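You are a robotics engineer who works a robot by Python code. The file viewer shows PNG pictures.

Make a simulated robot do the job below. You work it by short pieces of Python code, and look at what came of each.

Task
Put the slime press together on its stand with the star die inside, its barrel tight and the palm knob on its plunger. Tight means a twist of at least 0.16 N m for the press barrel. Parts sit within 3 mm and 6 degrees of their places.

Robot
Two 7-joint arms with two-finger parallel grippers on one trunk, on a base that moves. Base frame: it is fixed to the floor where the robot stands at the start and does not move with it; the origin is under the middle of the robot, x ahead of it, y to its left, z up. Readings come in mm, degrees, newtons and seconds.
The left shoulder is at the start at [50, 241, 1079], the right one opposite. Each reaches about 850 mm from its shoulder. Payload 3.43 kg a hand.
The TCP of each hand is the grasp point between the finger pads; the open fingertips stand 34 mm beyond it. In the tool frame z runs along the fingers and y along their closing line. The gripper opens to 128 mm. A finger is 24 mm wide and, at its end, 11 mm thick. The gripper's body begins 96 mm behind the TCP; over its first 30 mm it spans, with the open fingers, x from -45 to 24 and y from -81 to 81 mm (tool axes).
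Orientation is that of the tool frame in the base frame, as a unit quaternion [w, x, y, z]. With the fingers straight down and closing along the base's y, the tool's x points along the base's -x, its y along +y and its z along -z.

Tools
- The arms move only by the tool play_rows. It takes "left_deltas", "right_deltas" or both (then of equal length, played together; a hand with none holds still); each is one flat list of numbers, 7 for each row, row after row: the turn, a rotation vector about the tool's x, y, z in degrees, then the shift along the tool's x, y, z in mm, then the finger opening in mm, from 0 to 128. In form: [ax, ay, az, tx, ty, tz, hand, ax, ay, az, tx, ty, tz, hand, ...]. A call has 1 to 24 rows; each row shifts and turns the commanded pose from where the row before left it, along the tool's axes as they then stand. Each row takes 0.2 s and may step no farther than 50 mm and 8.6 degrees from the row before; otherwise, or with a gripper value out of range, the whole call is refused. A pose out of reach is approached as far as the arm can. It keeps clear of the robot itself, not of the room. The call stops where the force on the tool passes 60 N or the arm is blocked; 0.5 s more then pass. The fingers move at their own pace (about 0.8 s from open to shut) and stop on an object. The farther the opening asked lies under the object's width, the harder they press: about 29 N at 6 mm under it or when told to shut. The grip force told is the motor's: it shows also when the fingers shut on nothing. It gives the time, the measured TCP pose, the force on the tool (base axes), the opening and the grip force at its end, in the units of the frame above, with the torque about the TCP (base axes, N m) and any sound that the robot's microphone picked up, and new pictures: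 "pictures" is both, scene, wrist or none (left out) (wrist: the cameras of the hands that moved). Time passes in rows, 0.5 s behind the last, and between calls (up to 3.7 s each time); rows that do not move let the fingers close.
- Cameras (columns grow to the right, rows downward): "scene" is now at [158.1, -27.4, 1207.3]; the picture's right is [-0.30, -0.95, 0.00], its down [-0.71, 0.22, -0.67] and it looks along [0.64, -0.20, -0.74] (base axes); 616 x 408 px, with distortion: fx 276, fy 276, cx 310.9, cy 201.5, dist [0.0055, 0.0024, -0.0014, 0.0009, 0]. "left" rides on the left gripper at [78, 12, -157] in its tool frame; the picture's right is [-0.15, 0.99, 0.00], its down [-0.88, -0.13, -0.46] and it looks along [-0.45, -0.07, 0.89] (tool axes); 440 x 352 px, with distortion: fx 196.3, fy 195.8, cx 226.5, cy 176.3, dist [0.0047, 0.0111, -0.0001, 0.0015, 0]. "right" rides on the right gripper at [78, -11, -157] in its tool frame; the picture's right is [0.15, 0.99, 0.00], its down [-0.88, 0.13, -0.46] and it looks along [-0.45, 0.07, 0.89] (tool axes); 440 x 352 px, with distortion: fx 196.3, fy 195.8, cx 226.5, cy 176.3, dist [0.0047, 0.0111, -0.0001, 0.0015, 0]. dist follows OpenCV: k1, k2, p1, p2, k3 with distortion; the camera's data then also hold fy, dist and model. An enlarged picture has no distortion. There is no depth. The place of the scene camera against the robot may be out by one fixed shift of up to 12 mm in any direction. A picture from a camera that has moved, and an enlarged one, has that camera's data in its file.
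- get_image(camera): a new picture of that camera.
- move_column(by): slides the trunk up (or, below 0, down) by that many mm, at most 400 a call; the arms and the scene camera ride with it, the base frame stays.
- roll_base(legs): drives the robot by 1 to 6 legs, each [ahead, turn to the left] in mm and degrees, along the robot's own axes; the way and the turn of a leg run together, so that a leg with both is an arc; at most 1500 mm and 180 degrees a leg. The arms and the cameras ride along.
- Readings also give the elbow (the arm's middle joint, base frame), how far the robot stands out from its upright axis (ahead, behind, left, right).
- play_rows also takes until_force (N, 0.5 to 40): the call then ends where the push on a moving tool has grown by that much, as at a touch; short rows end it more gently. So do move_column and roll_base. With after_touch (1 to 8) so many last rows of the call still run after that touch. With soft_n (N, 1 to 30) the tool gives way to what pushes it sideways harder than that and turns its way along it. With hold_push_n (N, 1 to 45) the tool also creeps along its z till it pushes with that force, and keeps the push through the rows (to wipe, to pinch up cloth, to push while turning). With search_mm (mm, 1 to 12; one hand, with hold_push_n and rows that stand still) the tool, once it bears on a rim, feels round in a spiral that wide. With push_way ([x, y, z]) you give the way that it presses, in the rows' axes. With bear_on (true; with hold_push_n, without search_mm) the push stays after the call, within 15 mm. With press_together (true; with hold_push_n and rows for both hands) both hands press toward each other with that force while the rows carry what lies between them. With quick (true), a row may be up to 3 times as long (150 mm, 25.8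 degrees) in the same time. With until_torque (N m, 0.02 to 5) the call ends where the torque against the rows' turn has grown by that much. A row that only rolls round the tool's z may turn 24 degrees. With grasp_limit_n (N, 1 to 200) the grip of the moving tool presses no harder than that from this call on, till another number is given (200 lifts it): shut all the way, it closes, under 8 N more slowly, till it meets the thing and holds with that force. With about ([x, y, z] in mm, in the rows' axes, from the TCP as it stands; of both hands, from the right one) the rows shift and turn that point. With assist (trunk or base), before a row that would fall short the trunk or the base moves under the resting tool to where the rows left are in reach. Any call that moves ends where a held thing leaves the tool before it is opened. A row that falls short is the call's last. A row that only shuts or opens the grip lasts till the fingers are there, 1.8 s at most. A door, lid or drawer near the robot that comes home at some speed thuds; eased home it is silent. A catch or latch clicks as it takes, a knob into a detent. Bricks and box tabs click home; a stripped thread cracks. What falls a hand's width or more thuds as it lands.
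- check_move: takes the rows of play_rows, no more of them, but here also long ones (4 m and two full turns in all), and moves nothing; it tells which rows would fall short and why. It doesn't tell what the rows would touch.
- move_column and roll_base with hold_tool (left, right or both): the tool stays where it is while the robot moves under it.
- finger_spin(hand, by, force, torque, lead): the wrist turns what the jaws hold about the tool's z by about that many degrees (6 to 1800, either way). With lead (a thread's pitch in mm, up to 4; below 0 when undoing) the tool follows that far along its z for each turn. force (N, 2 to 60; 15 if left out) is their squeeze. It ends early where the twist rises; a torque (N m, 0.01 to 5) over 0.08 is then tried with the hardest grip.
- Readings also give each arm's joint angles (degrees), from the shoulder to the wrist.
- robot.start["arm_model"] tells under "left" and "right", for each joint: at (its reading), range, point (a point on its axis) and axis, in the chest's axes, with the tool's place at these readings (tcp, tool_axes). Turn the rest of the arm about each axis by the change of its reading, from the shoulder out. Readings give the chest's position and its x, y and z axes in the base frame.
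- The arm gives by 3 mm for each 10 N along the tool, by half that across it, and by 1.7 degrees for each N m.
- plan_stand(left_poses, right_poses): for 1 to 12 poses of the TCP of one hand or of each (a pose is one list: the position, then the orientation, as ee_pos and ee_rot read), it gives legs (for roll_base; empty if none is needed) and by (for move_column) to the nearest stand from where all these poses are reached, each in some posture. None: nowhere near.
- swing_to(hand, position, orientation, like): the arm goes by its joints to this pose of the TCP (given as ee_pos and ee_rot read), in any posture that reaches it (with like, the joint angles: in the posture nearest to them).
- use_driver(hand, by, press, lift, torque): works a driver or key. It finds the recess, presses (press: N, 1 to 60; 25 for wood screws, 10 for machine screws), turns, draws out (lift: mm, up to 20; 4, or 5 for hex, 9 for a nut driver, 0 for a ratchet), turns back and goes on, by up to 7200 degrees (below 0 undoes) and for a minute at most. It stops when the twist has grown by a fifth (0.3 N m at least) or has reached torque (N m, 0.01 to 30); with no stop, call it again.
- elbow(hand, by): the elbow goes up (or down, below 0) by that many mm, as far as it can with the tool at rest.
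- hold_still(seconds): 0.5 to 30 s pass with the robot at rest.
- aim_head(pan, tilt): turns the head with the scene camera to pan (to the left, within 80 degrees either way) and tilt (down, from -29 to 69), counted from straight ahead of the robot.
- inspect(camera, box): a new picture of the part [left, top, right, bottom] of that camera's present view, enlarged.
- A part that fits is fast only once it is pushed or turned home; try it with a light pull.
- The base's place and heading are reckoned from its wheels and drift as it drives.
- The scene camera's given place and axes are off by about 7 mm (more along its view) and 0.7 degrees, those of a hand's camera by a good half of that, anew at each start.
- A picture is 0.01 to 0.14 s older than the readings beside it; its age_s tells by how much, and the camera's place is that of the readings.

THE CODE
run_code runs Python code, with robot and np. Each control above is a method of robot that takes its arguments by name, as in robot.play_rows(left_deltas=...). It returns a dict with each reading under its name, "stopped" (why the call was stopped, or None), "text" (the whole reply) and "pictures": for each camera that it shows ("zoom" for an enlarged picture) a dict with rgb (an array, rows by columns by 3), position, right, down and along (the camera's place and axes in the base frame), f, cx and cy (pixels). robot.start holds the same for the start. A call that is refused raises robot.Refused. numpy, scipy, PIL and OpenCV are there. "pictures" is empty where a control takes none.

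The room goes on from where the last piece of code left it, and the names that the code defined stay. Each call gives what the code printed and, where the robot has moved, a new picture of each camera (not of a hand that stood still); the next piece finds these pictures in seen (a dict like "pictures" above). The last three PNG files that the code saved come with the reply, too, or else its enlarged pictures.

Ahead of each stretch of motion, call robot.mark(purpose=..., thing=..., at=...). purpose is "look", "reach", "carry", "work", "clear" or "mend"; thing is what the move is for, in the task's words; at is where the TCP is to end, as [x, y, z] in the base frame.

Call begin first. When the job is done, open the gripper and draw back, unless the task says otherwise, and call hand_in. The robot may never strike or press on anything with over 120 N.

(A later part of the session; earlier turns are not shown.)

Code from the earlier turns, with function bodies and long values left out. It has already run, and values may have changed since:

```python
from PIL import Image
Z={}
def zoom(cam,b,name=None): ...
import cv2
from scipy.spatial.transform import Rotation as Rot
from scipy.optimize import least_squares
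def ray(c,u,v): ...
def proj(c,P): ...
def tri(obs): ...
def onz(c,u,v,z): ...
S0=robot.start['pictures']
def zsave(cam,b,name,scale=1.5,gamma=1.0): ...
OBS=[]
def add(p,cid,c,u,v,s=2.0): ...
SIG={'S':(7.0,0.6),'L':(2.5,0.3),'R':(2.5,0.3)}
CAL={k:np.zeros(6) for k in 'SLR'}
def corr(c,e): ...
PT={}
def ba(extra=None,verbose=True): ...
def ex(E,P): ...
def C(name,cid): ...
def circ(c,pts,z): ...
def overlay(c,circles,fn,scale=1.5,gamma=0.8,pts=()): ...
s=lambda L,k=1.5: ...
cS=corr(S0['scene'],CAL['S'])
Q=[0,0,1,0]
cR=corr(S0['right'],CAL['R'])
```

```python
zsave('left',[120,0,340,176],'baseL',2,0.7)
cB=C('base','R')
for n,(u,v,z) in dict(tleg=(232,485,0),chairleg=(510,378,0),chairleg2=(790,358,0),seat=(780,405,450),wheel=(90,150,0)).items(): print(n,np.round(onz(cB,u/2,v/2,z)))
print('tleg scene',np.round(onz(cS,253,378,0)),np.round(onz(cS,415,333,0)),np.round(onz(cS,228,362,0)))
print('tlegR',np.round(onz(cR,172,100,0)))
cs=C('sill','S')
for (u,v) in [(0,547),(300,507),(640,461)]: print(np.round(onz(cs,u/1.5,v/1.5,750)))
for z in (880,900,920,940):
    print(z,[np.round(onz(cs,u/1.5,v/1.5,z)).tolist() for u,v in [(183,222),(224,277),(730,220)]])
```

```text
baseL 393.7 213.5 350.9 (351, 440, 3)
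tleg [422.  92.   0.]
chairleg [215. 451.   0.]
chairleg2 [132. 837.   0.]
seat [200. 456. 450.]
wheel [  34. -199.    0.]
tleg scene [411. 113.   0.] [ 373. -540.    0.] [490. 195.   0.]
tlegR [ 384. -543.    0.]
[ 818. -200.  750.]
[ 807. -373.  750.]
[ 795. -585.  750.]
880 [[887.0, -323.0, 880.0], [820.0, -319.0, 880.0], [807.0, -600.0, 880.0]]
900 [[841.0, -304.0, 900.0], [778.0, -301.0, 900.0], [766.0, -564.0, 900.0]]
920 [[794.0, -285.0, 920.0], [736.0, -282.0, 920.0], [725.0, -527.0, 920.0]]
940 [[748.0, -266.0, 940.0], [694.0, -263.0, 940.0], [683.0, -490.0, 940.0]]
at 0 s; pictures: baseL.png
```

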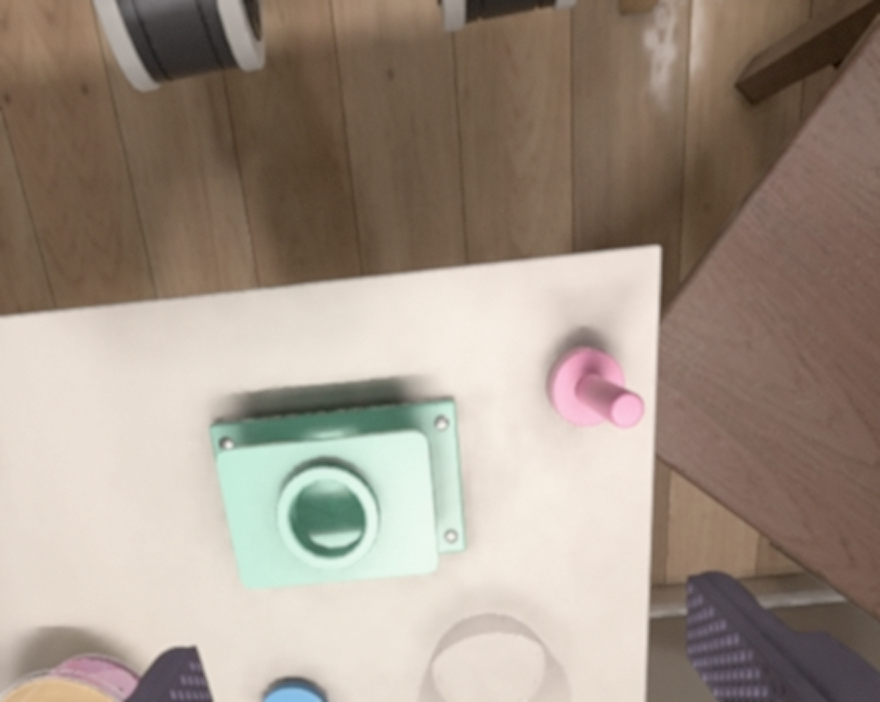

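```python
cBL=C('baseL','L')
print('knee R',tri([(cB,205/2,306/2),(cBL,255/2,68/2)]),tri([(cB,110/2,292/2),(cBL,145/2,90/2)]))
print('knee L',tri([(cB,368/2,336/2),(cBL,455/2,30/2)]),tri([(cB,460/2,349/2),(cBL,570/2,8/2)]))
print('chair leg',np.round(onz(cBL,745/2,98/2,0)), 'seat edge',np.round(onz(cBL,665/2,320/2,450)),np.round(onz(cBL,878/2,20/2,450)))
AM=robot.start['arm_model']
def fk(h,q):
    m=AM[h];R=np.eye(3);t=np.zeros(3);pts=[]
    for i in range(7):
        a=np.array(m['axis'][i]);a=a/np.linalg.norm(a);p=np.array(m['point'][i])
        pts.append(R@p+t)
        Ri=Rot.from_rotvec(a*np.radians(q[i]-m['at'][i])).as_matrix()
        t=R@(p-Ri@p)+t;R=R@Ri
    return R@np.array(m['tcp'])+t,R@np.array(m['tool_axes']).T,pts
def Rdown(yaw): return Rot.from_euler('z',yaw,degrees=True).as_matrix()@np.diag([-1.,1,-1])
def ik(h,P,R,q0,w=0.02):
    rg=np.array(AM[h]['range']);q0=np.clip(np.array(q0,float),rg[:,0]+1.01,rg[:,1]-1.01)
    def f(q):
        p,r,_=fk(h,q);return np.r_[p-P,Rot.from_matrix(r@R.T).as_rotvec()*300,w*(q-q0)]
    s=least_squares(f,q0,bounds=(rg[:,0]+1,rg[:,1]-1));e=f(s.x)
    return s.x,np.linalg.norm(e[:6])
for bx,col in [(120,50),(120,100),(140,80)]:
    ch=np.array([bx,0,1079.6+col]);print('base',bx,'col',col)
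    for h,L in [('right',[[465,-483,900],[465,-483,787],[477,-22,900],[477,-22,862],[744,-138,900],[744,-138,835],[744,-138,980],[477,-22,960],[477,-22,900],[700,-418,900],[700,-418,795],[477,-22,1020],[477,-22,960]]),('left',[[442,112,950],[442,112,865],[442,112,1030],[477,-22,1030],[477,-22,950]])]:
        q=AM[h]['at']
        for P in L:
            q,e=ik(h,np.array(P)-ch,Rdown(0),q);print(' ',h,P,np.round(q).astype(int),round(e,1),np.round(fk(h,q)[2][3]+ch))
```

```text
knee R (array([197.1, -79.8, 366.6]), [2.4, 2.4]) (array([ 198.9, -174.6,  372.3]), [2.5, 2.5])
knee L (array([198.1,  89.4, 362.8]), [0.6, 0.6]) (array([196.8, 185.7, 359.9]), [1.5, 1.5])
chair leg [233. 453.   0.] seat edge [438. 236. 450.] [260. 394. 450.]
base 120 col 50
  right [465, -483, 900] [ -31   84   36  110  -93   96 -163] 0.0 [ 174. -551. 1105.]
  right [465, -483, 787] [ -44   90   24  107  -96   71 -162] 0.0 [ 190. -551. 1124.]
  right [477, -22, 900] [-65 146  68 125 -77  64 -95] 75.8 [ 415. -399. 1236.]
  right [477, -22, 862] [-65 146  62 126 -81  58 -95] 86.0 [ 416. -400. 1234.]
  right [744, -138, 900] [ -65  146   56   86  -68   62 -137] 104.9 [ 416. -401. 1232.]
  right [744, -138, 835] [ -65  146   48   90  -68   52 -137] 123.0 [ 416. -402. 1230.]
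  right [744, -138, 980] [ -65  146   67   81  -69   74 -138] 94.3 [ 416. -399. 1235.]
  right [477, -22, 960] [-65 146  78 122 -72  74 -96] 65.8 [ 415. -398. 1239.]
  right [477, -22, 900] [-65 146  68 125 -77  64 -95] 75.8 [ 415. -399. 1236.]
  right [700, -418, 900] [ -65  140   40   62  -57   71 -171] 13.3 [ 399. -431. 1219.]
  right [700, -418, 795] [ -65  146   19   71  -45   48 -171] 40.4 [ 414. -409. 1223.]
  right [477, -22, 1020] [-65 146  87 118 -67  83 -96] 63.6 [ 413. -398. 1242.]
  right [477, -22, 960] [-65 146  78 122 -72  74 -96] 65.8 [ 415. -398. 1239.]
  left [442, 112, 950] [  88   36  -76  127   97 -101   92] 0.0 [ 433.  407. 1127.]
  left [442, 112, 865] [ 79  37 -85 128  82 -94  91] 0.0 [ 425.  412. 1083.]
  left [442, 112, 1030] [  98   34  -70  122  109 -107   92] 0.0 [ 435.  398. 1173.]
  left [477, -22, 1030] [ 100    9  -76   99  103 -104   93] 0.0 [ 473.  269. 1190.]
  left [477, -22, 950] [ 93  10 -83 104  95 -97  94] 0.0 [ 478.  276. 1148.]
base 120 col 100
  right [465, -483, 900] [ -36   85   31  110  -96   87 -163] 0.0 [ 173. -551. 1154.]
  right [465, -483, 787] [ -59   98   25  103  -93   56 -161] 0.0 [ 224. -547. 1191.]
  right [477, -22, 900] [-65 146  60 126 -82  56 -95] 89.9 [ 416. -400. 1283.]
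  right [477, -22, 862] [-65 146  54 127 -86  51 -94] 104.1 [ 416. -401. 1281.]
  right [744, -138, 900] [ -65  146   50   89  -68   54 -137] 118.1 [ 416. -402. 1280.]
  right [744, -138, 835] [ -65  146   42   92  -69   45 -136] 142.5 [ 416. -403. 1278.]
  right [744, -138, 980] [ -65  146   60   84  -68   66 -138] 99.4 [ 416. -400. 1283.]
  right [477, -22, 960] [-65 146  70 124 -76  66 -95] 73.6 [ 415. -399. 1286.]
  right [477, -22, 900] [-65 146  60 126 -82  56 -95] 89.9 [ 416. -400. 1283.]
  right [700, -418, 900] [ -65  143   29   66  -51   60 -171] 22.6 [ 407. -420. 1271.]
  right [700, -418, 795] [ -65  146   14   76  -44   38 -171] 65.5 [ 414. -411. 1272.]
  right [477, -22, 1020] [-65 146  80 121 -71  75 -96] 64.9 [ 414. -398. 1290.]
  right [477, -22, 960] [-65 146  70 124 -76  66 -95] 73.6 [ 415. -399. 1286.]
  left [442, 112, 950] [ 83  37 -81 128  88 -97  91] 0.0 [ 429.  410. 1149.]
  left [442, 112, 865] [ 74  37 -90 126  74 -90  89] 0.0 [ 419.  412. 1107.]
  left [442, 112, 1030] [  92   35  -74  126  102 -103   92] 0.0 [ 434.  404. 1195.]
  left [477, -22, 1030] [  94    9  -79  102   97 -101   94] 0.0 [ 478.  273. 1207.]
  left [477, -22, 950] [ 87  10 -86 105  88 -94  94] 0.0 [ 478.  278. 1165.]
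base 140 col 80
  right [465, -483, 900] [ -39   79   41  114  -97   95 -164] 0.0 [ 172. -548. 1113.]
  right [465, -483, 787] [ -49   87   25  108 -100   67 -162] 0.0 [ 197. -551. 1142.]
  right [477, -22, 900] [-65 146  64 128 -81  60 -92] 81.6 [ 436. -400. 1264.]
  right [477, -22, 862] [-65 146  57 129 -85  54 -91] 94.2 [ 436. -401. 1262.]
  right [744, -138, 900] [ -65  146   52   89  -68   58 -135] 100.2 [ 436. -401. 1261.]
  right [744, -138, 835] [ -65  146   45   93  -69   48 -135] 122.5 [ 436. -403. 1259.]
  right [744, -138, 980] [ -65  146   63   85  -69   71 -136] 84.5 [ 436. -400. 1264.]
  right [477, -22, 960] [-65 146  74 126 -75  69 -92] 67.7 [ 435. -399. 1268.]
  right [477, -22, 900] [-65 146  64 128 -81  60 -92] 81.6 [ 436. -400. 1264.]
  right [700, -418, 900] [ -65  139   35   66  -56   66 -171] 6.7 [ 415. -437. 1246.]
  right [700, -418, 795] [ -65  146   15   76  -44   42 -171] 41.8 [ 434. -410. 1252.]
  right [477, -22, 1020] [-65 146  84 123 -69  79 -93] 61.5 [ 434. -398. 1271.]
  right [477, -22, 960] [-65 146  74 126 -75  69 -92] 67.7 [ 435. -399. 1268.]
  left [442, 112, 950] [ 85  36 -79 132  92 -99  96] 0.0 [ 451.  409. 1140.]
  left [442, 112, 865] [ 76  37 -89 131  77 -92  94] 0.0 [ 441.  413. 1096.]
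  left [442, 112, 1030] [  95   35  -72  128  107 -104   96] 0.0 [ 454.  402. 1188.]
  left [477, -22, 1030] [  97    9  -77  105  101 -101   98] 0.0 [ 496.  271. 1203.]
  left [477, -22, 950] [ 90  10 -85 108  91 -95  98] 0.0 [ 499.  277. 1160.]
at 0 s; pictures: none, as the robot has not moved
```

```python
for bx,col in [(125,0),(125,60)]:
    ch=np.array([bx,0,1079.6+col]);print('base',bx,'col',col)
    q=[60,50,80,110,-90,95,-130]
    for P in [[465,-483,900],[465,-483,790],[465,-483,930],[477,-22,930],[477,-22,867],[744,-138,920],[744,-138,830],[744,-138,980],[477,-22,950],[477,-22,895],[700,-418,900],[700,-418,800],[477,-22,1020],[477,-22,980]]:
        q,e=ik('right',np.array(P)-ch,Rdown(0),q);print(' ',P,np.round(q).astype(int),round(e,1),np.round(fk('right',q)[2][3]+ch))
print(np.round(onz(cB,650/2,210/2,860)),np.round(onz(cB,420/2,150/2,860)))
```

```text
base 125 col 0
  [465, -483, 900] [   2   77   19  110  -96  114 -163] 0.0 [ 196. -544. 1016.]
  [465, -483, 790] [ -10   68   17  110 -109  103 -167] 0.0 [ 174. -530.  965.]
  [465, -483, 930] [  -1   84   22  109  -89  111 -162] 0.0 [ 193. -550. 1056.]
  [477, -22, 930] [ 82  14 -65 110 -90 114 -86] 0.0 [ 479. -297. 1044.]
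  [477, -22, 867] [ 76  16 -71 112 -98 109 -87] 0.0 [ 470. -308. 1010.]
  [744, -138, 920] [  92   10  -73   42 -102  103 -148] 0.0 [ 484. -275. 1094.]
  [744, -138, 830] [  83   11  -75   45 -104   95 -147] 0.0 [ 481. -283. 1047.]
  [744, -138, 980] [  98    6  -72   35 -101  107 -152] 0.0 [ 481. -256. 1130.]
  [477, -22, 950] [ 92  16 -72 109 -82 107 -86] 0.0 [ 478. -309. 1096.]
  [477, -22, 895] [ 87  17 -77 111 -89 102 -86] 0.0 [ 476. -316. 1066.]
  [700, -418, 900] [  91   46  -80   56  -96  100 -170] 0.0 [ 405. -450. 1087.]
  [700, -418, 800] [  81   46  -81   57  -97   88 -170] 0.0 [ 401. -451. 1046.]
  [477, -22, 1020] [111  17 -79 103 -67 101 -91] 0.0 [ 456. -315. 1190.]
  [477, -22, 980] [107  18 -82 106 -71  97 -89] 0.0 [ 462. -319. 1171.]
base 125 col 60
  [465, -483, 900] [  -1   66   19  111 -108  114 -167] 0.0 [ 191. -527. 1019.]
  [465, -483, 790] [ -10   60   12  107 -118   99 -171] 0.0 [ 168. -512.  988.]
  [465, -483, 930] [   0   72   19  111 -102  114 -165] 0.0 [ 194. -537. 1048.]
  [477, -22, 930] [  71   14  -66  112 -101  114  -88] 0.0 [ 466. -298. 1047.]
  [477, -22, 867] [  65   16  -72  112 -109  108  -91] 0.0 [ 453. -309. 1018.]
  [744, -138, 920] [  84   11  -69   45 -108   99 -148] 0.0 [ 482. -280. 1114.]
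  [744, -138, 830] [  76   10  -72   43 -111   90 -149] 0.0 [ 476. -275. 1071.]
  [744, -138, 980] [  90    9  -68   42 -107  105 -149] 0.0 [ 484. -272. 1146.]
  [477, -22, 950] [ 78  15 -69 112 -95 110 -87] 0.0 [ 474. -305. 1083.]
  [477, -22, 895] [  73   17  -75  112 -102  105  -88] 0.0 [ 465. -313. 1055.]
  [700, -418, 900] [  80   46  -71   58 -102   96 -170] 0.0 [ 402. -450. 1107.]
  [700, -418, 800] [  78   44  -89   53  -93   79 -171] 0.3 [ 405. -444. 1092.]
  [477, -22, 1020] [107  19 -86 108 -71  94 -89] 0.0 [ 461. -321. 1230.]
  [477, -22, 980] [104  19 -90 110 -76  90 -88] 0.0 [ 466. -322. 1211.]
[145.  -5. 860.] [ 140. -104.  860.]
at 0 s; pictures: none, as the robot has not moved
```

```python
robot.mark(purpose='reach',thing='star die',at=[465,-483,791])
r=robot.roll_base(legs=[[120,0]])
print(r['text']); last=r
```

```text
time: 1.5
left_ee_pos: [587.7, 27.8, 1039.8]
left_ee_rot: [0.0, 0.001, 1.0, 0.001]
left_wrist_force: [0.1, -0.3, -1.2]
left_wrist_torque: [0.0, 0.02, 0.01]
left_opening: 127.9
left_finger_force: 0.2
left_joint angles: [103.9, 10.0, -72.7, 74.3, 98.6, -112.4, 68.1]
left_elbow: [462.2, 277.4, 1158.2]
right_ee_pos: [408.7, -231.4, 1074.1]
right_ee_rot: [0.0, -0.001, 1.0, 0.0]
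right_wrist_force: [0.2, -0.1, 0.3]
right_wrist_torque: [0.04, 0.01, 0.01]
right_opening: 128.1
right_finger_force: 0.0
right_joint angles: [-9.0, 131.9, 45.4, 121.2, -38.9, 90.5, -127.6]
right_elbow: [215.3, -462.4, 1290.0]
trunk travel left (down, up): [-250.0, 151.0]
robot x, y, heading: [114.2, -1.6, 0.1]
stands out: [515.0, 280.0, 345.0, 534.0]
chest position: [117.2, 1.2, 1077.9]
chest axes: [[1.0, -0.0001, -0.0004], [0.0001, 1.0, 0.0], [0.0004, 0.0, 1.0]]
head pan, tilt: [-17.3, 48.0]
at 1 s; pictures: scene, right, left
```

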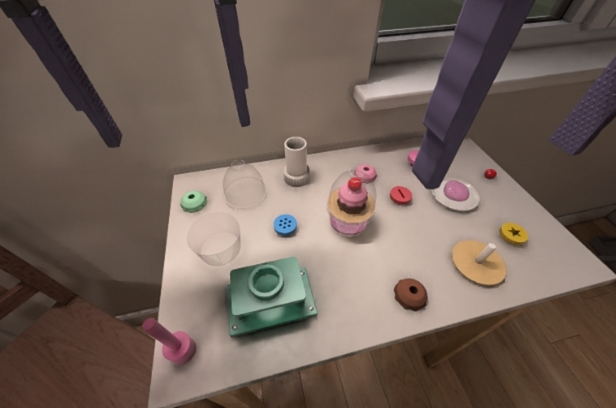

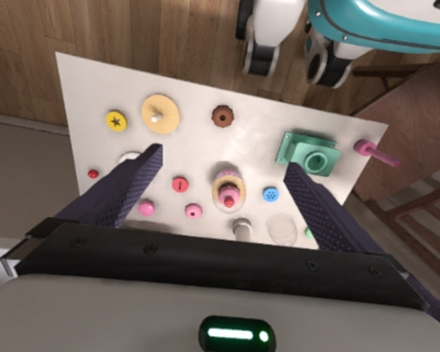

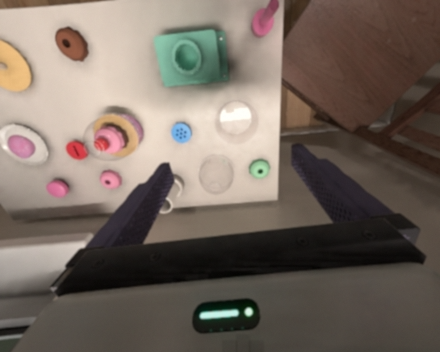

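```python
CID={'scene':'S','left':'L','right':'R'}
SIZE={'scene':(616,408),'left':(440,352),'right':(440,352)}
def zat(cam,P,half_mm,name,view=None):
    c=corr(view or robot.get_image(camera=cam)['pictures'][cam],CAL[CID[cam]])
    u,v=proj(c,P)[0];d=(np.array(P)-c['position'])@c['along'];h=max(half_mm*c['f']/d,12)
    W,H=SIZE[cam];hw=h*W/H
    b=[int(max(0,u-hw)),int(max(0,v-h)),int(min(W,u+hw)),int(min(H,v+h))]
    z=robot.inspect(camera=cam,box=b)['pictures']['zoom'];Z[name]=z;z['cid']=CID[cam]
    return z
def montage(names,fn,cols=3,gamma=0.8):
    H=max(Z[n]['rgb'].shape[0] for n in names);W=max(Z[n]['rgb'].shape[1] for n in names)
    rows=(len(names)+cols-1)//cols;M=np.zeros((H*rows,W*cols,3),np.uint8)
    for i,n in enumerate(names):
        im=(255*(Z[n]['rgb']/255.)**gamma).astype(np.uint8).copy();cv2.putText(im,n,(4,14),0,0.5,(0,0,255),1)
        M[i//cols*H:i//cols*H+im.shape[0],i%cols*W:i%cols*W+im.shape[1]]=im
    Image.fromarray(M).save(fn);print(fn,'cell',W,H)
V=dict(seen)
zat('scene',[475,-22,790],75,'s2stand',V['scene']);zat('scene',PT['die'],35,'s2die',V['scene']);zat('scene',PT['blue'],35,'s2blue',V['scene']);zat('scene',[442,112,825],60,'s2pl',V['scene'])
montage(['s2stand','s2die','s2blue','s2pl'],'m1.png',2)
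for n,P,h in [('r2stand',[475,-22,790],85),('r2die',PT['die'],45),('r2blue',PT['blue'],45),('r2pl',[442,112,825],70),('r2knob',PT['knob'],45),('r2barrel',[744,-138,790],70)]: zat('right',P,h,n,V['right'])
montage(['r2stand','r2die','r2blue','r2pl','r2knob','r2barrel'],'m2.png',3)
for n,P,h in [('l2stand',[475,-22,790],75),('l2red',PT['red'],45),('l2blue',PT['blue'],45),('l2brown',PT['brown'],45),('l2knob',PT['knob'],45),('l2barrel',[744,-138,810],70)]: zat('left',P,h,n,V['left'])
montage(['l2stand','l2red','l2blue','l2brown','l2knob','l2barrel'],'m3.png',3)
```

```text
m1.png cell 616 411
m2.png cell 440 351
m3.png cell 440 351
at 1 s; pictures: m1.png, m2.png, m3.png
```

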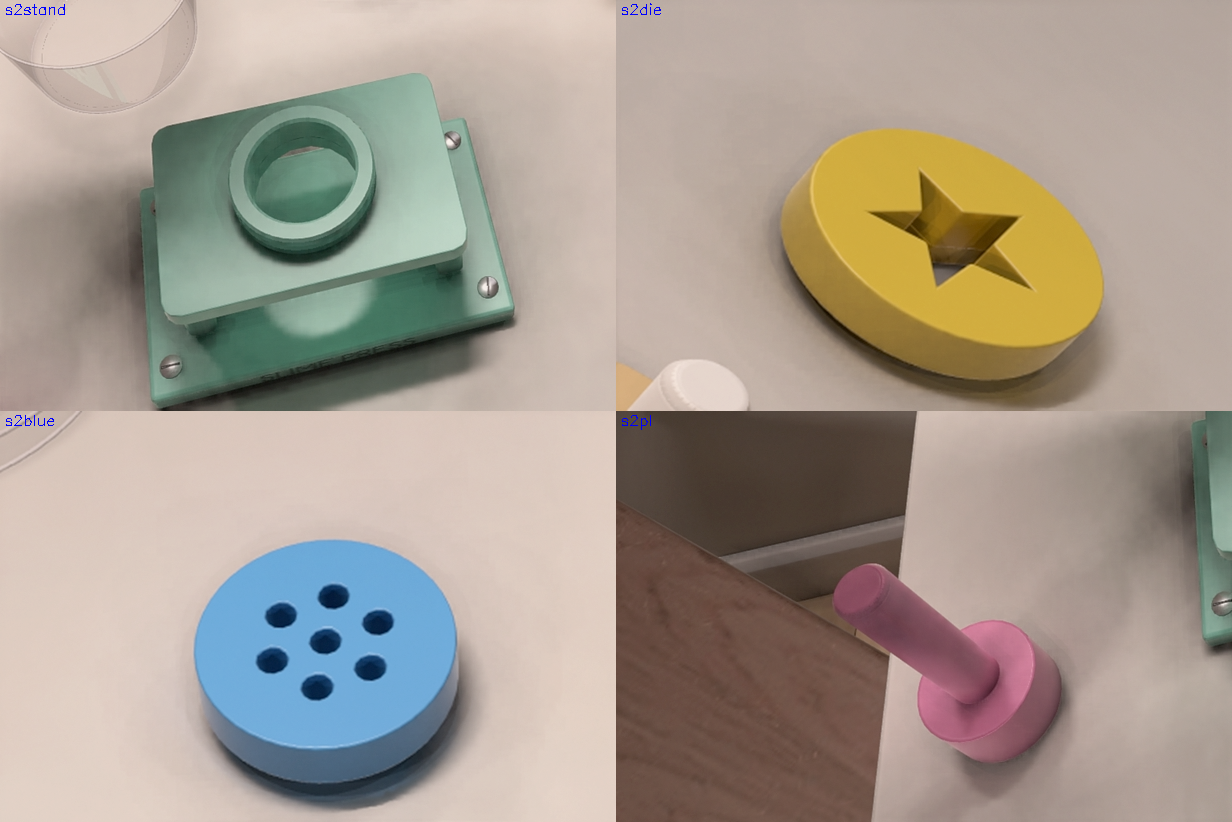

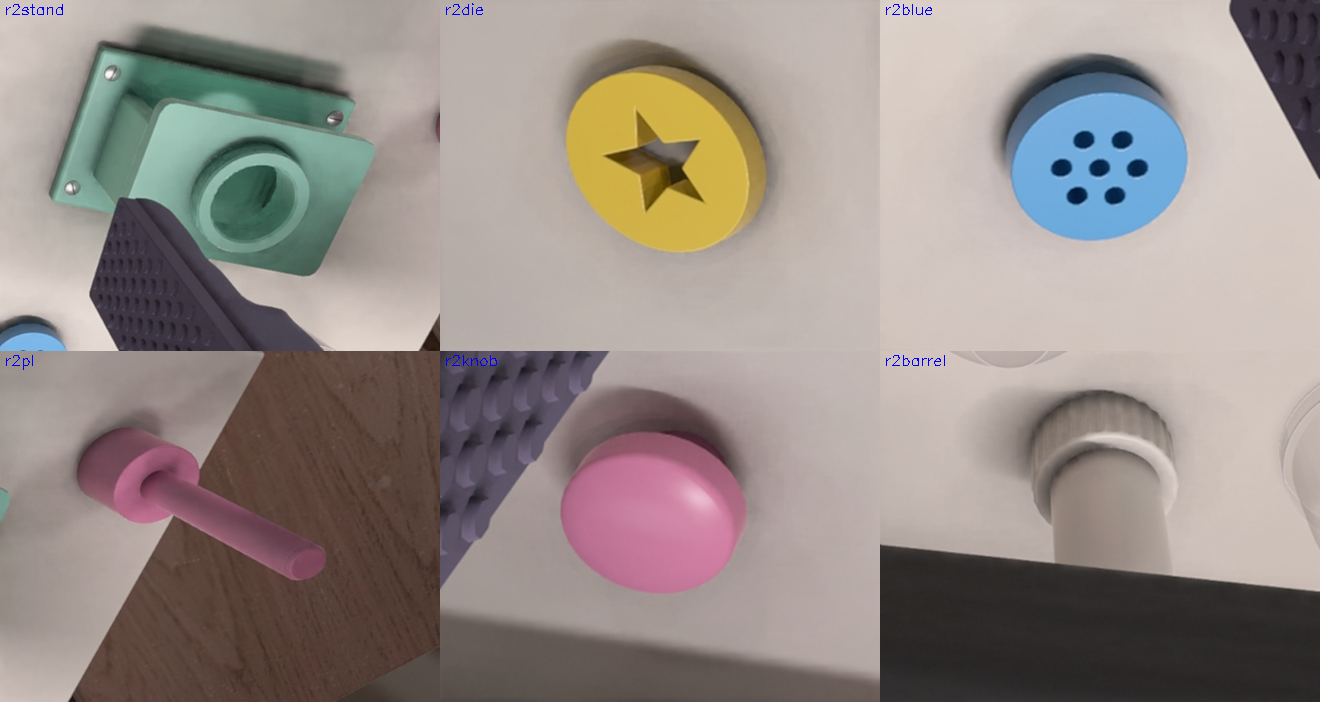

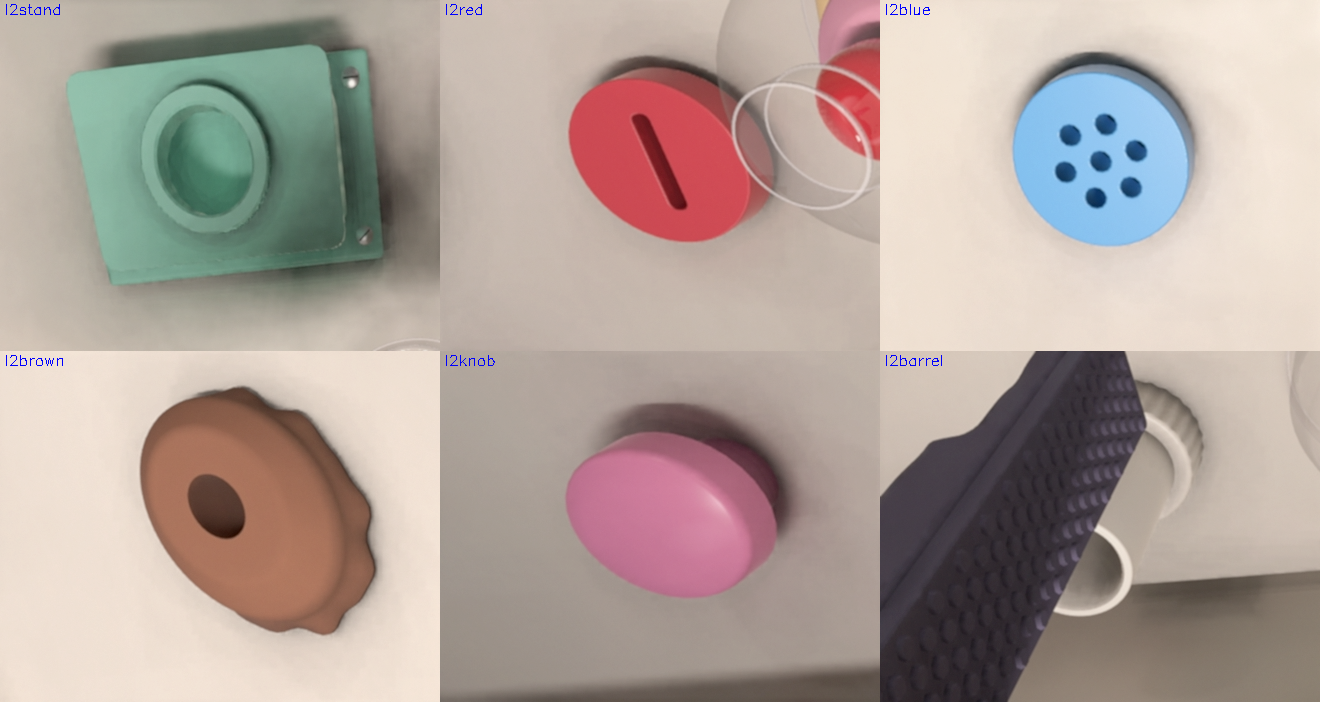

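```python
N0=len(OBS)
def addm(p,name,U,Vv,s=2.0):
    z=Z[name];H,W=z['rgb'].shape[:2];add(p,z['cid'],z,U%W,Vv%H,s)
addm('sFL','s2stand',170,367);addm('sFR','s2stand',488,287);addm('sBR','s2stand',451,140);addm('neck','s2stand',301.5,171)
addm('die','s2die',np.mean([920,1021,1035,938,868])-1,np.mean([169,216,291,287,212])-1,3)
addm('blue','s2blue',325,641,3);addm('ptop','s2pl',860,590);addm('phead','s2pl',976,680)
addm('sFR','r2stand',112,73);addm('sFL','r2stand',335,118);addm('sBR','r2stand',72,188);addm('neck','r2stand',253.5,202)
addm('die','r2die',np.mean([637,700,706,646,604]),np.mean([108,140,203,212,156]));addm('blue','r2blue',1099,168)
addm('ptop','r2pl',308,563);addm('phead','r2pl',156,485)
addm('sFL','l2stand',351,78);addm('neck','l2stand',203,159);addm('red','l2red',659,162);addm('blue','l2blue',1101,161);addm('brown','l2brown',216,506)
addm('knob','l2knob',659,525,5);addm('knob','r2knob',648,523,5)
G0=np.zeros(3)
def shift0(c,g):
    R=Rot.from_euler('z',g[2],degrees=True).as_matrix();d=dict(c)
    d['position']=R@c['position']+[g[0],g[1],0]
    for k in ('right','down','along'): d[k]=R@c[k]
    return d
def ba(extra=None,verbose=True):
    global G0
    names=sorted({o[0] for o in OBS});x0=[]
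    for n in names:
        ob=[(corr(o[2],CAL[o[1]]),o[3],o[4]) for o in OBS if o[0]==n]
        x0+=list(PT[n] if n in PT else (tri(ob)[0] if len(ob)>1 else onz(*ob[0],780)))
    x0=np.r_[np.concatenate([CAL[k] for k in 'SLR']),G0,x0]
    def un(x): return {k:x[6*i:6*i+6] for i,k in enumerate('SLR')},x[18:21],{n:x[21+3*i:24+3*i] for i,n in enumerate(names)}
    def res(x):
        E,g,P=un(x);r=[]
        for i,(p,cid,c,u,v,s) in enumerate(OBS):
            cc=corr(c,E[cid])
            if i<N0: cc=shift0(cc,g)
            r+=list((proj(cc,P[p])[0]-[u,v])/s)
        for k in 'SLR': r+=list(E[k][:3]/SIG[k][0])+list(E[k][3:]/SIG[k][1])
        r+=list(g/[3,3,.3])
        if extra: r+=list(extra(E,P))
        return np.array(r)
    s=least_squares(res,x0,loss='soft_l1',f_scale=2)
    E,G0,P=un(s.x);CAL.update(E);PT.update(P)
    sE,sg,sP=un(np.sqrt(np.diag(np.linalg.pinv(s.jac.T@s.jac))));r=res(s.x)
    if verbose:
        print('g',np.round(G0,2))
        for k in E: print(k,np.round(E[k],2),np.round(sE[k],2))
        for n in names: print(n,np.round(P[n],1),np.round(sP[n],1),' '.join('%s%.1f'%(o[1],np.hypot(*r[2*i:2*i+2])) for i,o in enumerate(OBS) if o[0]==n))
SIG['S']=(9.0,0.6)
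ba(ex)
```

```text
g [-3.92  0.57 -0.09]
S [-2.51  2.09 21.62 -0.62  0.34 -0.37] [2.37 2.73 2.3  0.18 0.21 0.18]
L [ 0.3  -0.38 -3.07  0.04 -0.32 -0.15] [2.34 2.09 2.28 0.18 0.19 0.2 ]
R [-0.69  0.03  1.51  0.2  -0.11  0.05] [2.29 2.13 2.2  0.19 0.22 0.2 ]
blue [605.8 -79.3 765.5] [3.1 2.3 5.8] S0.5 L0.4 R1.0 S0.3 R1.1 L1.4
brown [ 415.2 -240.6  771.2] [2.2 2.9 5.6] S0.1 R1.1 L0.7 L0.1
die [ 460.9 -485.4  765.5] [2.6 5.5 5.8] S0.7 L0.3 S0.2 R0.5
knob [ 698.6 -423.4  774.4] [4.5 5.  6.1] S0.2 L0.7 L0.1 R0.4
neck [471.  -22.8 826.5] [2.2 2.2 5.1] S0.1 L0.2 S0.2 R0.7 L0.6
peg [ 431.7 -383.4  807.8] [2.5 4.4 5.5] S0.1 L0.1
phead [436.8 110.9 782.3] [2.2 3.1 5.8] S0.2 L0.1 R1.6 S0.9 R1.3
ptop [436.8 110.8 868.3] [2.2 3.1 4.8] S1.1 L0.3 R1.3 S0.3 R0.7
red [ 610.5 -331.4  765.5] [3.3 3.9 5.8] S0.2 L0.4 R0.3 L0.3
sBR [498.9 -82.4 762.3] [2.4 2.2 5.8] S0.4 R1.2 S0.1 R0.9
sFL [444.4  36.8 762.3] [2.2 2.6 5.8] S0.5 L0.5 S1.0 R0.5 L0.2
sFR [437.9 -79.2 762.3] [2.2 2.2 5.8] S0.4 L0.3 R0.9 S0.3 R0.7
tFL [379.6 155.1 751.1] [2.8 4.4 7.3] S0.3 L0.4 R0.3
tFR [ 337.6 -593.9  751. ] [3.9 8.7 7.3] S0.5 R0.5
at 1 s; pictures: none, as the robot has not moved
```

```python
from scipy.interpolate import PchipInterpolator
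def q2R(q): return Rot.from_quat([q[1],q[2],q[3],q[0]]).as_matrix()
def R2q(R):
    x,y,z,w=Rot.from_matrix(R).as_quat();return [float(w),float(x),float(y),float(z)]
def pose(h,r=None):
    r=r or last;return np.array(r[h+'_ee_pos'],float),q2R(r[h+'_ee_rot'])
def yaw_of(R): return float(np.degrees(np.arctan2(-R[1,0],-R[0,0])))
def torows(p0,R0,poses):
    rows=[]
    for p,R,o in poses:
        rows+=list(np.degrees(Rot.from_matrix(R0.T@R).as_rotvec()))+list(R0.T@(np.array(p)-p0))+[o];p0,R0=np.array(p,float),R
    return [float(x) for x in rows]
def path(h,wps,n,o0=None,o1=None,ofrac=(0,1),smooth=True):
    """wps: [x,y,z,yaw]; eased, rounded path of n rows from the measured pose"""
    p0,R0=pose(h);W=np.array([list(p0)+[yaw_of(R0)]]+[list(w) for w in wps],float)
    d=np.r_[0,np.cumsum(np.maximum(np.linalg.norm(np.diff(W[:,:3],axis=0),axis=1),np.abs(np.diff(W[:,3]))*3)+1e-6)]
    f=PchipInterpolator(d,W) if smooth else (lambda s:np.array([np.interp(s,d,W[:,k]) for k in range(4)]))
    t=(np.arange(n)+.5)/n;v=np.minimum(1,np.minimum(t/0.2,(1-t)/0.3))**0.8;S=np.cumsum(v)/v.sum()
    o0=last[h+'_opening'] if o0 is None else o0;o1=o0 if o1 is None else o1
    P=[]
    for i,s_ in enumerate(S):
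        w=f(s_*d[-1]);a=np.clip(((i+1)/n-ofrac[0])/(ofrac[1]-ofrac[0]),0,1)
        P.append((w[:3],Rdown(w[3]),float(np.clip(o0+(o1-o0)*a,0,128))))
    rows=torows(p0,R0,P);A=np.array(rows).reshape(-1,7)
    print(h,'max step %.1f mm %.1f deg'%(np.linalg.norm(A[:,3:6],axis=1).max(),np.linalg.norm(A[:,:3],axis=1).max()))
    return rows
def longrows(h,wps):
    p0,R0=pose(h);return torows(p0,R0,[(w[:3],Rdown(w[3]),60) for w in wps])
route=[[461,-485,860,-30],[461,-485,791,-30],[461,-470,900,-30],[471,-23,920,0],[471,-23,861,0],[471,-23,930,0],[739,-139,930,0],[739,-139,830,0],[739,-139,950,0],[471,-23,950,0],[471,-23,890,0],[471,-23,980,0],[697,-421,900,-5],[697,-421,797,-5],[697,-421,900,-5],[471,-23,1020,0],[471,-23,980,0]]
print(robot.check_move(right_deltas=longrows('right',route))['text'])
print(robot.check_move(left_deltas=longrows('left',[[437,111,940,0],[437,111,865,0],[437,111,900,0],[400,250,1000,0],[471,-23,1040,0],[471,-23,950,0]]))['text'])
```

```text
right hand would fall short: row 4, 5, 6, 7, 8, 9, 10, 11, 12, 13, 14, 16, 17 (row 4: joint 1, 2 at its end (1 is at the shoulder); short by 76.0 mm and 5.0 degrees; another posture of the arm reaches the last pose; with assist the robot looks for a place from which the rows are in reach)
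every row is in reach
at 1 s; pictures: scene
```

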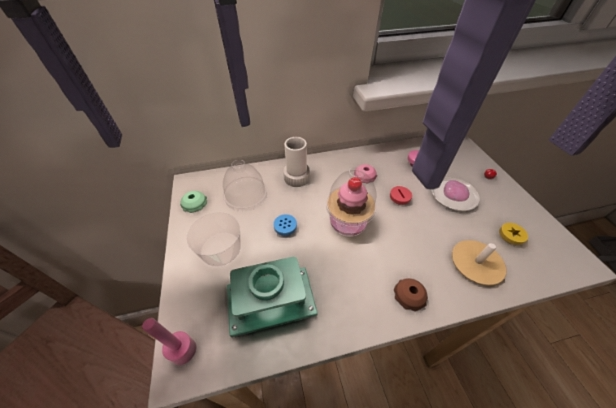

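```python
ch=np.array(last['chest position'])
def ik_el(h,P,R,q0,ez):
    rg=np.array(AM[h]['range'])
    def f(q):
        p,r,pts=fk(h,q);return np.r_[p-P,Rot.from_matrix(r@R.T).as_rotvec()*300,0.3*(pts[3][2]-ez),0.001*(q-q0)]
    s=least_squares(f,np.clip(q0,rg[:,0]+1.1,rg[:,1]-1.1),bounds=(rg[:,0]+1,rg[:,1]-1));return s.x,np.linalg.norm(f(s.x)[:6])
for z in (860,791):
  for ez in (-100,-80,-60,-40,-20,0):
    q,e=ik_el('right',np.array([461,-485,z])-ch,Rdown(-30),np.array([10,70,5,110,-100,105,-133.]),ez)
    print(z,ez,np.round(q),round(e,1),np.round(fk('right',q)[2][3]+ch))
```

```text
860 -100 [   1.   70.   18.  110. -104.  114. -136.] 0.0 [ 189. -533.  978.]
860 -80 [  -3.   74.   19.  110. -100.  110. -135.] 0.0 [ 182. -540.  998.]
860 -60 [  -9.   78.   21.  110.  -97.  106. -134.] 0.0 [ 177. -545. 1018.]
860 -40 [ -18.   82.   28.  110.  -94.  101. -134.] 0.0 [ 173. -548. 1038.]
860 -20 [ -38.   85.   44.  110.  -92.   97. -134.] 0.0 [ 170. -550. 1058.]
860 0 [ -65.   86.   70.  110.  -90.   95. -134.] 0.3 [ 169. -550. 1071.]
791 -100 [ -10.   71.   16.  109. -107.  101. -137.] 0.0 [ 168. -534.  978.]
791 -80 [ -14.   74.   16.  109. -104.   96. -136.] 0.0 [ 167. -540.  998.]
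791 -60 [ -19.   78.   18.  109. -101.   92. -135.] 0.0 [ 166. -545. 1018.]
791 -40 [ -27.   82.   23.  109.  -98.   88. -134.] 0.0 [ 167. -548. 1038.]
791 -20 [ -46.   85.   39.  109.  -95.   84. -134.] 0.0 [ 169. -550. 1058.]
791 0 [ -65.   87.   57.  109.  -94.   83. -133.] 0.6 [ 171. -550. 1068.]
at 1 s; pictures: none, as the robot has not moved
```

```python
tgt=np.array([461,-485,875.]);qd,e=ik_el('right',tgt-ch,Rdown(-30),np.array([0,74,19,110,-100,110,-135.]),-75)
print(np.round(qd,1),e)
q0=np.array(last['right_joint angles'])
pp=np.array([fk('right',q0+(qd-q0)*t)[0]+ch for t in np.linspace(0,1,9)]);print(np.round(pp))
assert pp[:,2].min()>865
robot.mark(purpose='reach',thing='star die',at=[461,-485,791])
last=robot.swing_to(hand='right',position=tgt.tolist(),orientation=R2q(Rdown(-30)),like=[float(x) for x in qd]);print(last['text'])
print(robot.check_move(right_deltas=longrows('right',route[1:]))['text'])
```

```text
[-1.000e-01  7.490e+01  1.820e+01  1.097e+02 -9.900e+01  1.117e+02
 -1.345e+02] 9.88508469425859e-07
[[ 409. -231. 1074.]
 [ 431. -273. 1072.]
 [ 447. -315. 1062.]
 [ 460. -357. 1046.]
 [ 467. -395. 1023.]
 [ 470. -428.  993.]
 [ 470. -455.  957.]
 [ 466. -474.  917.]
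 [ 461. -485.  875.]]
time: 4.0
left_ee_pos: [588.1, 28.0, 1039.8]
left_ee_rot: [0.0, 0.001, 1.0, 0.001]
left_wrist_force: [0.3, 1.0, -0.6]
left_wrist_torque: [0.0, 0.02, 0.06]
left_opening: 127.9
left_finger_force: 0.0
left_joint angles: [103.7, 10.1, -72.7, 74.5, 98.5, -112.2, 68.1]
left_elbow: [464.8, 279.4, 1160.0]
right_ee_pos: [461.5, -484.3, 875.1]
right_ee_rot: [-0.001, 0.259, 0.966, 0.0]
right_wrist_force: [-0.1, -0.4, 0.5]
right_wrist_torque: [0.01, 0.03, 0.01]
right_opening: 128.1
right_finger_force: 0.0
right_joint angles: [-1.5, 75.9, 18.2, 109.7, -98.2, 110.3, -134.2]
right_elbow: [186.3, -541.5, 1009.6]
trunk travel left (down, up): [-250.0, 151.0]
robot x, y, heading: [116.9, 0.7, 0.1]
stands out: [515.0, 280.0, 345.0, 606.0]
chest position: [118.0, 0.1, 1080.1]
chest axes: [[1.0, -0.0001, -0.0001], [0.0001, 1.0, -0.0001], [0.0001, 0.0001, 1.0]]
head pan, tilt: [-17.3, 48.0]
right hand would fall short: row 3, 4, 5, 6, 7, 8, 9, 10, 11, 12, 13, 15, 16 (row 3: joint 1, 2 at its end (1 is at the shoulder); short by 76.0 mm and 5.0 degrees; another posture of the arm reaches the last pose; with assist the robot looks for a place from which the rows are in reach)
at 4 s; pictures: scene, right
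```

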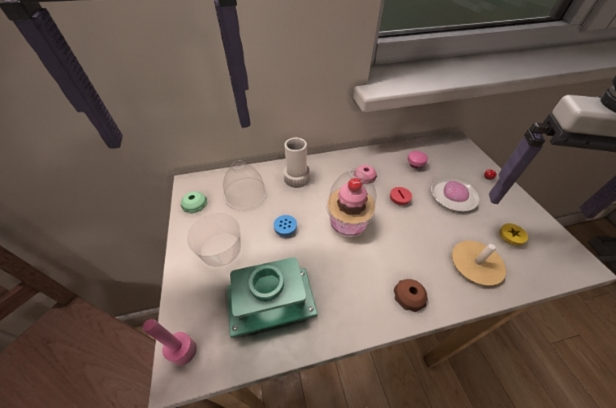

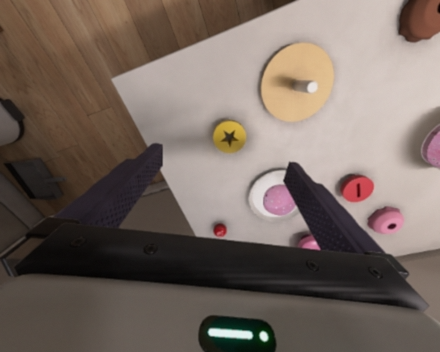

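```python
V=dict(seen)
for n,P,h in [('r3die',PT['die'],35),('r3peg',PT['peg'],30),('r3red',PT['red'],40),('r3corner',PT['tFR'],40)]: zat('right',P,h,n,V['right'])
p,R=pose('right')
zat('right',p+R@[0,64,30],25,'r3f1',V['right']);zat('right',p+R@[0,-64,30],25,'r3f2',V['right'])
montage(['r3die','r3peg','r3red','r3corner','r3f1','r3f2'],'m1.png',3,0.7)
zat('scene',PT['peg'],30,'s3peg',V['scene']);zat('scene',PT['red'],30,'s3red',V['scene']);zat('scene',PT['knob'],35,'s3knob',V['scene']);zat('scene',[739,-139,800],65,'s3barrel',V['scene'])
montage(['s3peg','s3red','s3knob','s3barrel'],'m2.png',2,0.7)
```

```text
m1.png cell 440 351
m2.png cell 616 411
at 4 s; pictures: m1.png, m2.png
```

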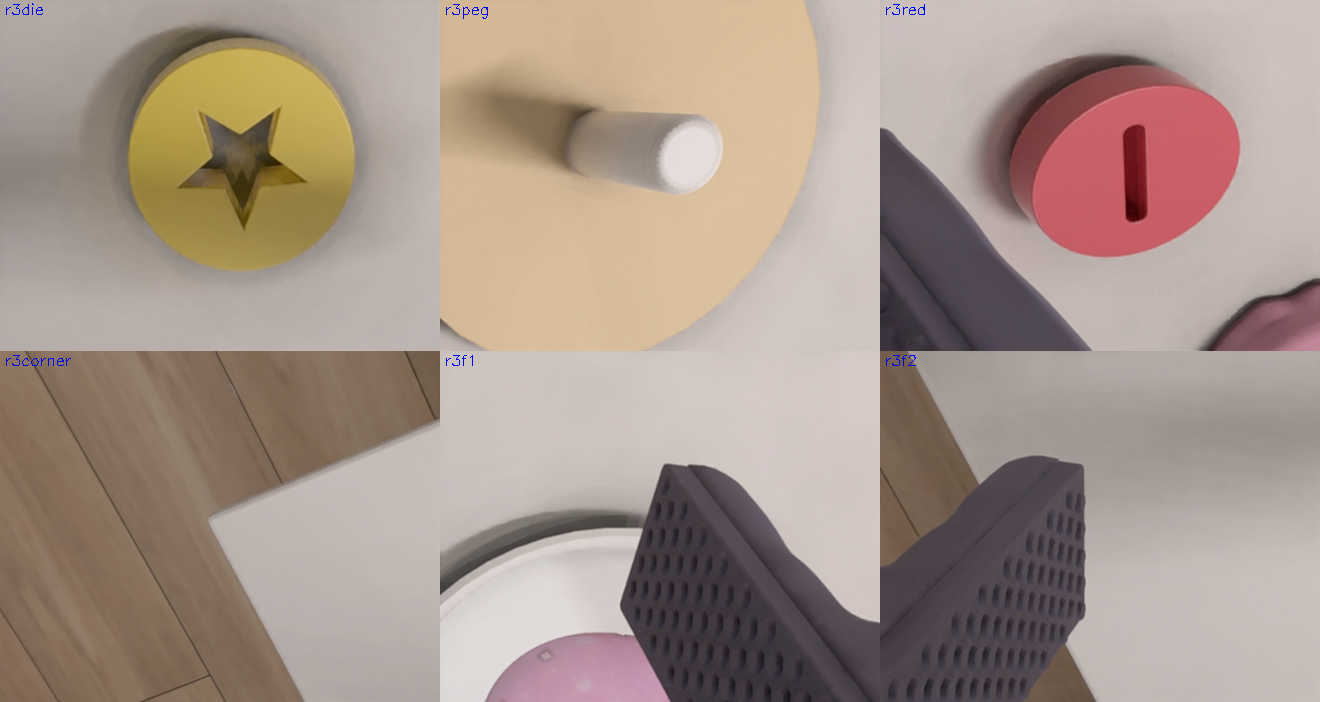

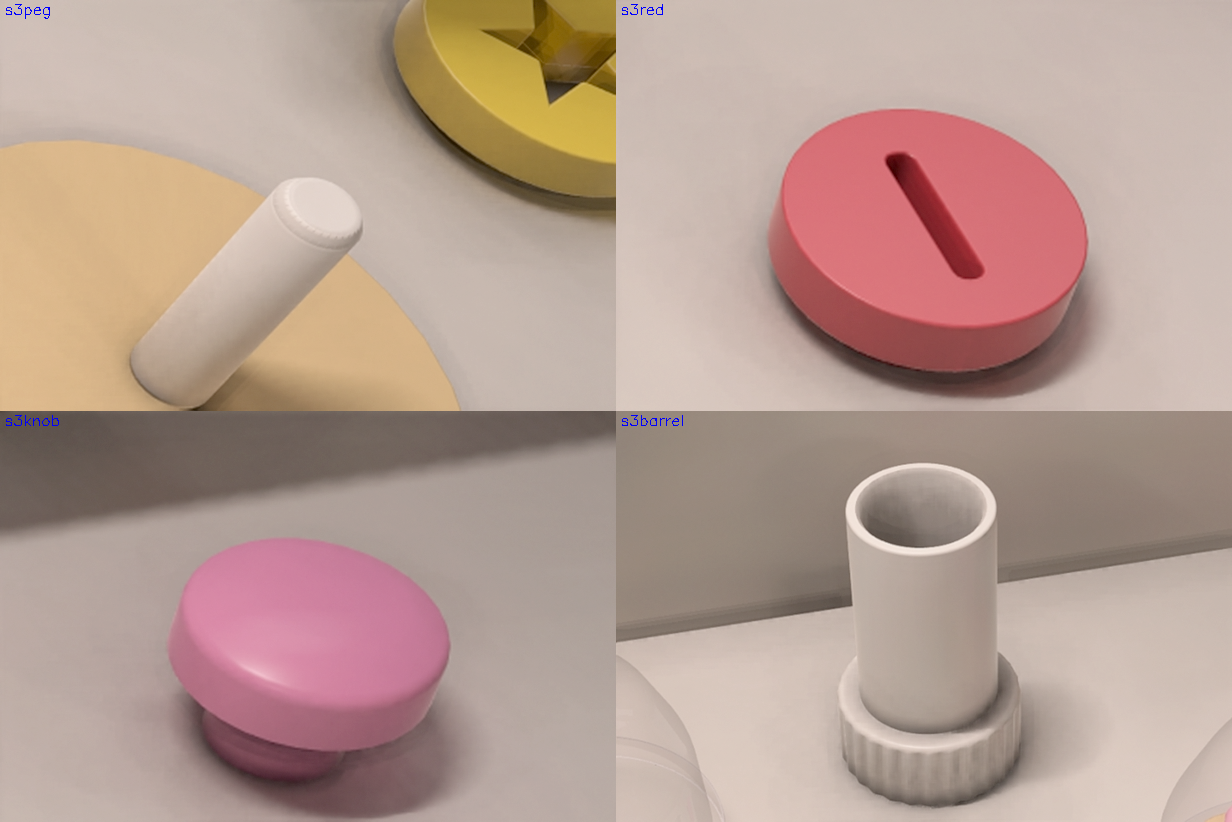

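```python
addm('die','r3die',np.mean([199,282,308,245,177]),np.mean([109,106,182,232,188]),3)
addm('peg','r3peg',691,154,3);addm('red','r3red',1135,173,3);addm('tFR','r3corner',209,520,4)
addm('peg','s3peg',322,208,4);addm('red','s3red',935,215,4);addm('knob','s3knob',316,622,8)
p3,R3=pose('right')
for n,sy in (('r3f1',1),('r3f2',-1)):
    for cc in (Z[n],C(n,'R')):
        print(n,np.round(proj(cc,[p3+R3@[w,sy*64,34] for w in (12,-12)]),1).tolist())
ba(ex)
for n,sy,px in (('r3f1',1,[(224,113),(181,255)]),('r3f2',-1,[(203,114),(205,264)])):
    for u,v in px:
        o,d=ray(C(n,'R'),u,v);o=R3.T@(o-p3);d=R3.T@d
        print(n,np.round(o+d*(34-o[2])/d[2],1))
```

```text
r3f1 [[229.4, 86.3], [183.3, 232.7]]
r3f1 [[240.3, 89.7], [193.7, 237.3]]
r3f2 [[229.9, 87.7], [228.6, 240.1]]
r3f2 [[234.4, 91.0], [233.0, 244.5]]
g [-2.04  0.53 -0.07]
S [-2.5   0.91 22.25 -0.54  0.39 -0.32] [2.14 2.15 2.29 0.15 0.19 0.14]
L [-1.52 -1.12 -4.19  0.07 -0.4  -0.09] [2.08 2.02 2.44 0.17 0.18 0.16]
R [ 2.07  0.64  2.22  0.14 -0.15  0.1 ] [1.69 1.92 2.19 0.15 0.15 0.16]
blue [602.2 -79.4 773.6] [2.3 2.  2.8] S0.5 L0.3 R0.9 S0.4 R1.4 L1.4
brown [ 414.6 -238.   778.9] [1.9 1.6 2.9] S0.1 R1.1 L0.8 L0.1
die [ 459.2 -478.4  773.7] [1.9 1.6 2.8] S0.7 L0.1 S0.4 R0.3 R0.3
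knob [ 693.  -417.8  782.6] [2.9 2.6 3.4] S0.1 L0.8 L0.1 R0.3 S0.2
neck [469.8 -23.8 832.9] [2.1 1.9 2.8] S0.1 L0.1 S0.3 R0.7 L0.6
peg [ 430.7 -378.8  814.8] [1.8 1.4 2.6] S0.5 L0.1 R0.2 S0.5
phead [436.3 107.9 789.3] [2.2 2.3 3.1] S0.2 L0.2 R1.6 S0.8 R1.4
ptop [436.4 107.8 873.9] [2.2 2.3 2.8] S1.0 L0.4 R1.4 S0.4 R0.7
red [ 606.6 -327.4  773.7] [2.3 1.8 2.7] S0.2 L0.4 R0.4 L0.5 R0.6 S0.6
sBR [497.3 -82.4 769.9] [2.2 1.9 3. ] S0.5 R1.3 S0.2 R0.9
sFL [443.7  34.9 769.9] [2.2 2.  3. ] S0.5 L0.4 S1.0 R0.6 L0.3
sFR [437.2 -79.2 769.9] [2.  1.8 2.9] S0.4 L0.3 R1.0 S0.3 R0.7
tFL [380.5 152.2 757.3] [2.7 3.2 4. ] S0.4 L0.5 R0.5
tFR [ 338.8 -589.9  757.2] [1.7 2.5 4. ] S1.1 R0.6 R0.4
r3f1 [ 7.5 65.4 34. ]
r3f1 [-15.8  65.6  34. ]
r3f2 [  7.4 -65.6  34. ]
r3f2 [-16.3 -65.4  34. ]
at 4 s; pictures: none, as the robot has not moved
```

```python
pl,Rl=pose('left')
vl=robot.get_image(camera='left')['pictures']['left']
zat('left',pl+Rl@[0,64,30],25,'l3f1',vl);zat('left',pl+Rl@[0,-64,30],25,'l3f2',vl)
zat('scene',pl+Rl@[0,64,25],22,'s3lf1',V['scene']);zat('scene',pl+Rl@[0,-64,25],22,'s3lf2',V['scene'])
zat('scene',p3+R3@[0,64,25],25,'s3rf1',V['scene']);zat('scene',p3+R3@[0,-64,25],25,'s3rf2',V['scene'])
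def markpts(n,P):
    z=Z[n];im=z['rgb'].copy();im=(255*(im/255.)**0.55).astype(np.uint8)
    for u,v in proj(C(n,z['cid']),P): cv2.drawMarker(im,(int(round(u)),int(round(v))),(255,0,0),cv2.MARKER_CROSS,8,1)
    Z[n+'m']=dict(z,rgb=im);return n+'m'
L=[]
for n,(p,R),sy in (('l3f1',(pl,Rl),1),('l3f2',(pl,Rl),-1),('s3lf1',(pl,Rl),1),('s3lf2',(pl,Rl),-1),('s3rf1',(p3,R3),1),('s3rf2',(p3,R3),-1)):
    L.append(markpts(n,[p+R@[w,sy*64,34] for w in (12,-12)]))
montage(L[:2],'m1.png',2,1);montage(L[2:],'m2.png',2,1)
```

```text
m1.png cell 440 351
m2.png cell 616 411
at 4 s; pictures: m1.png, m2.png
```

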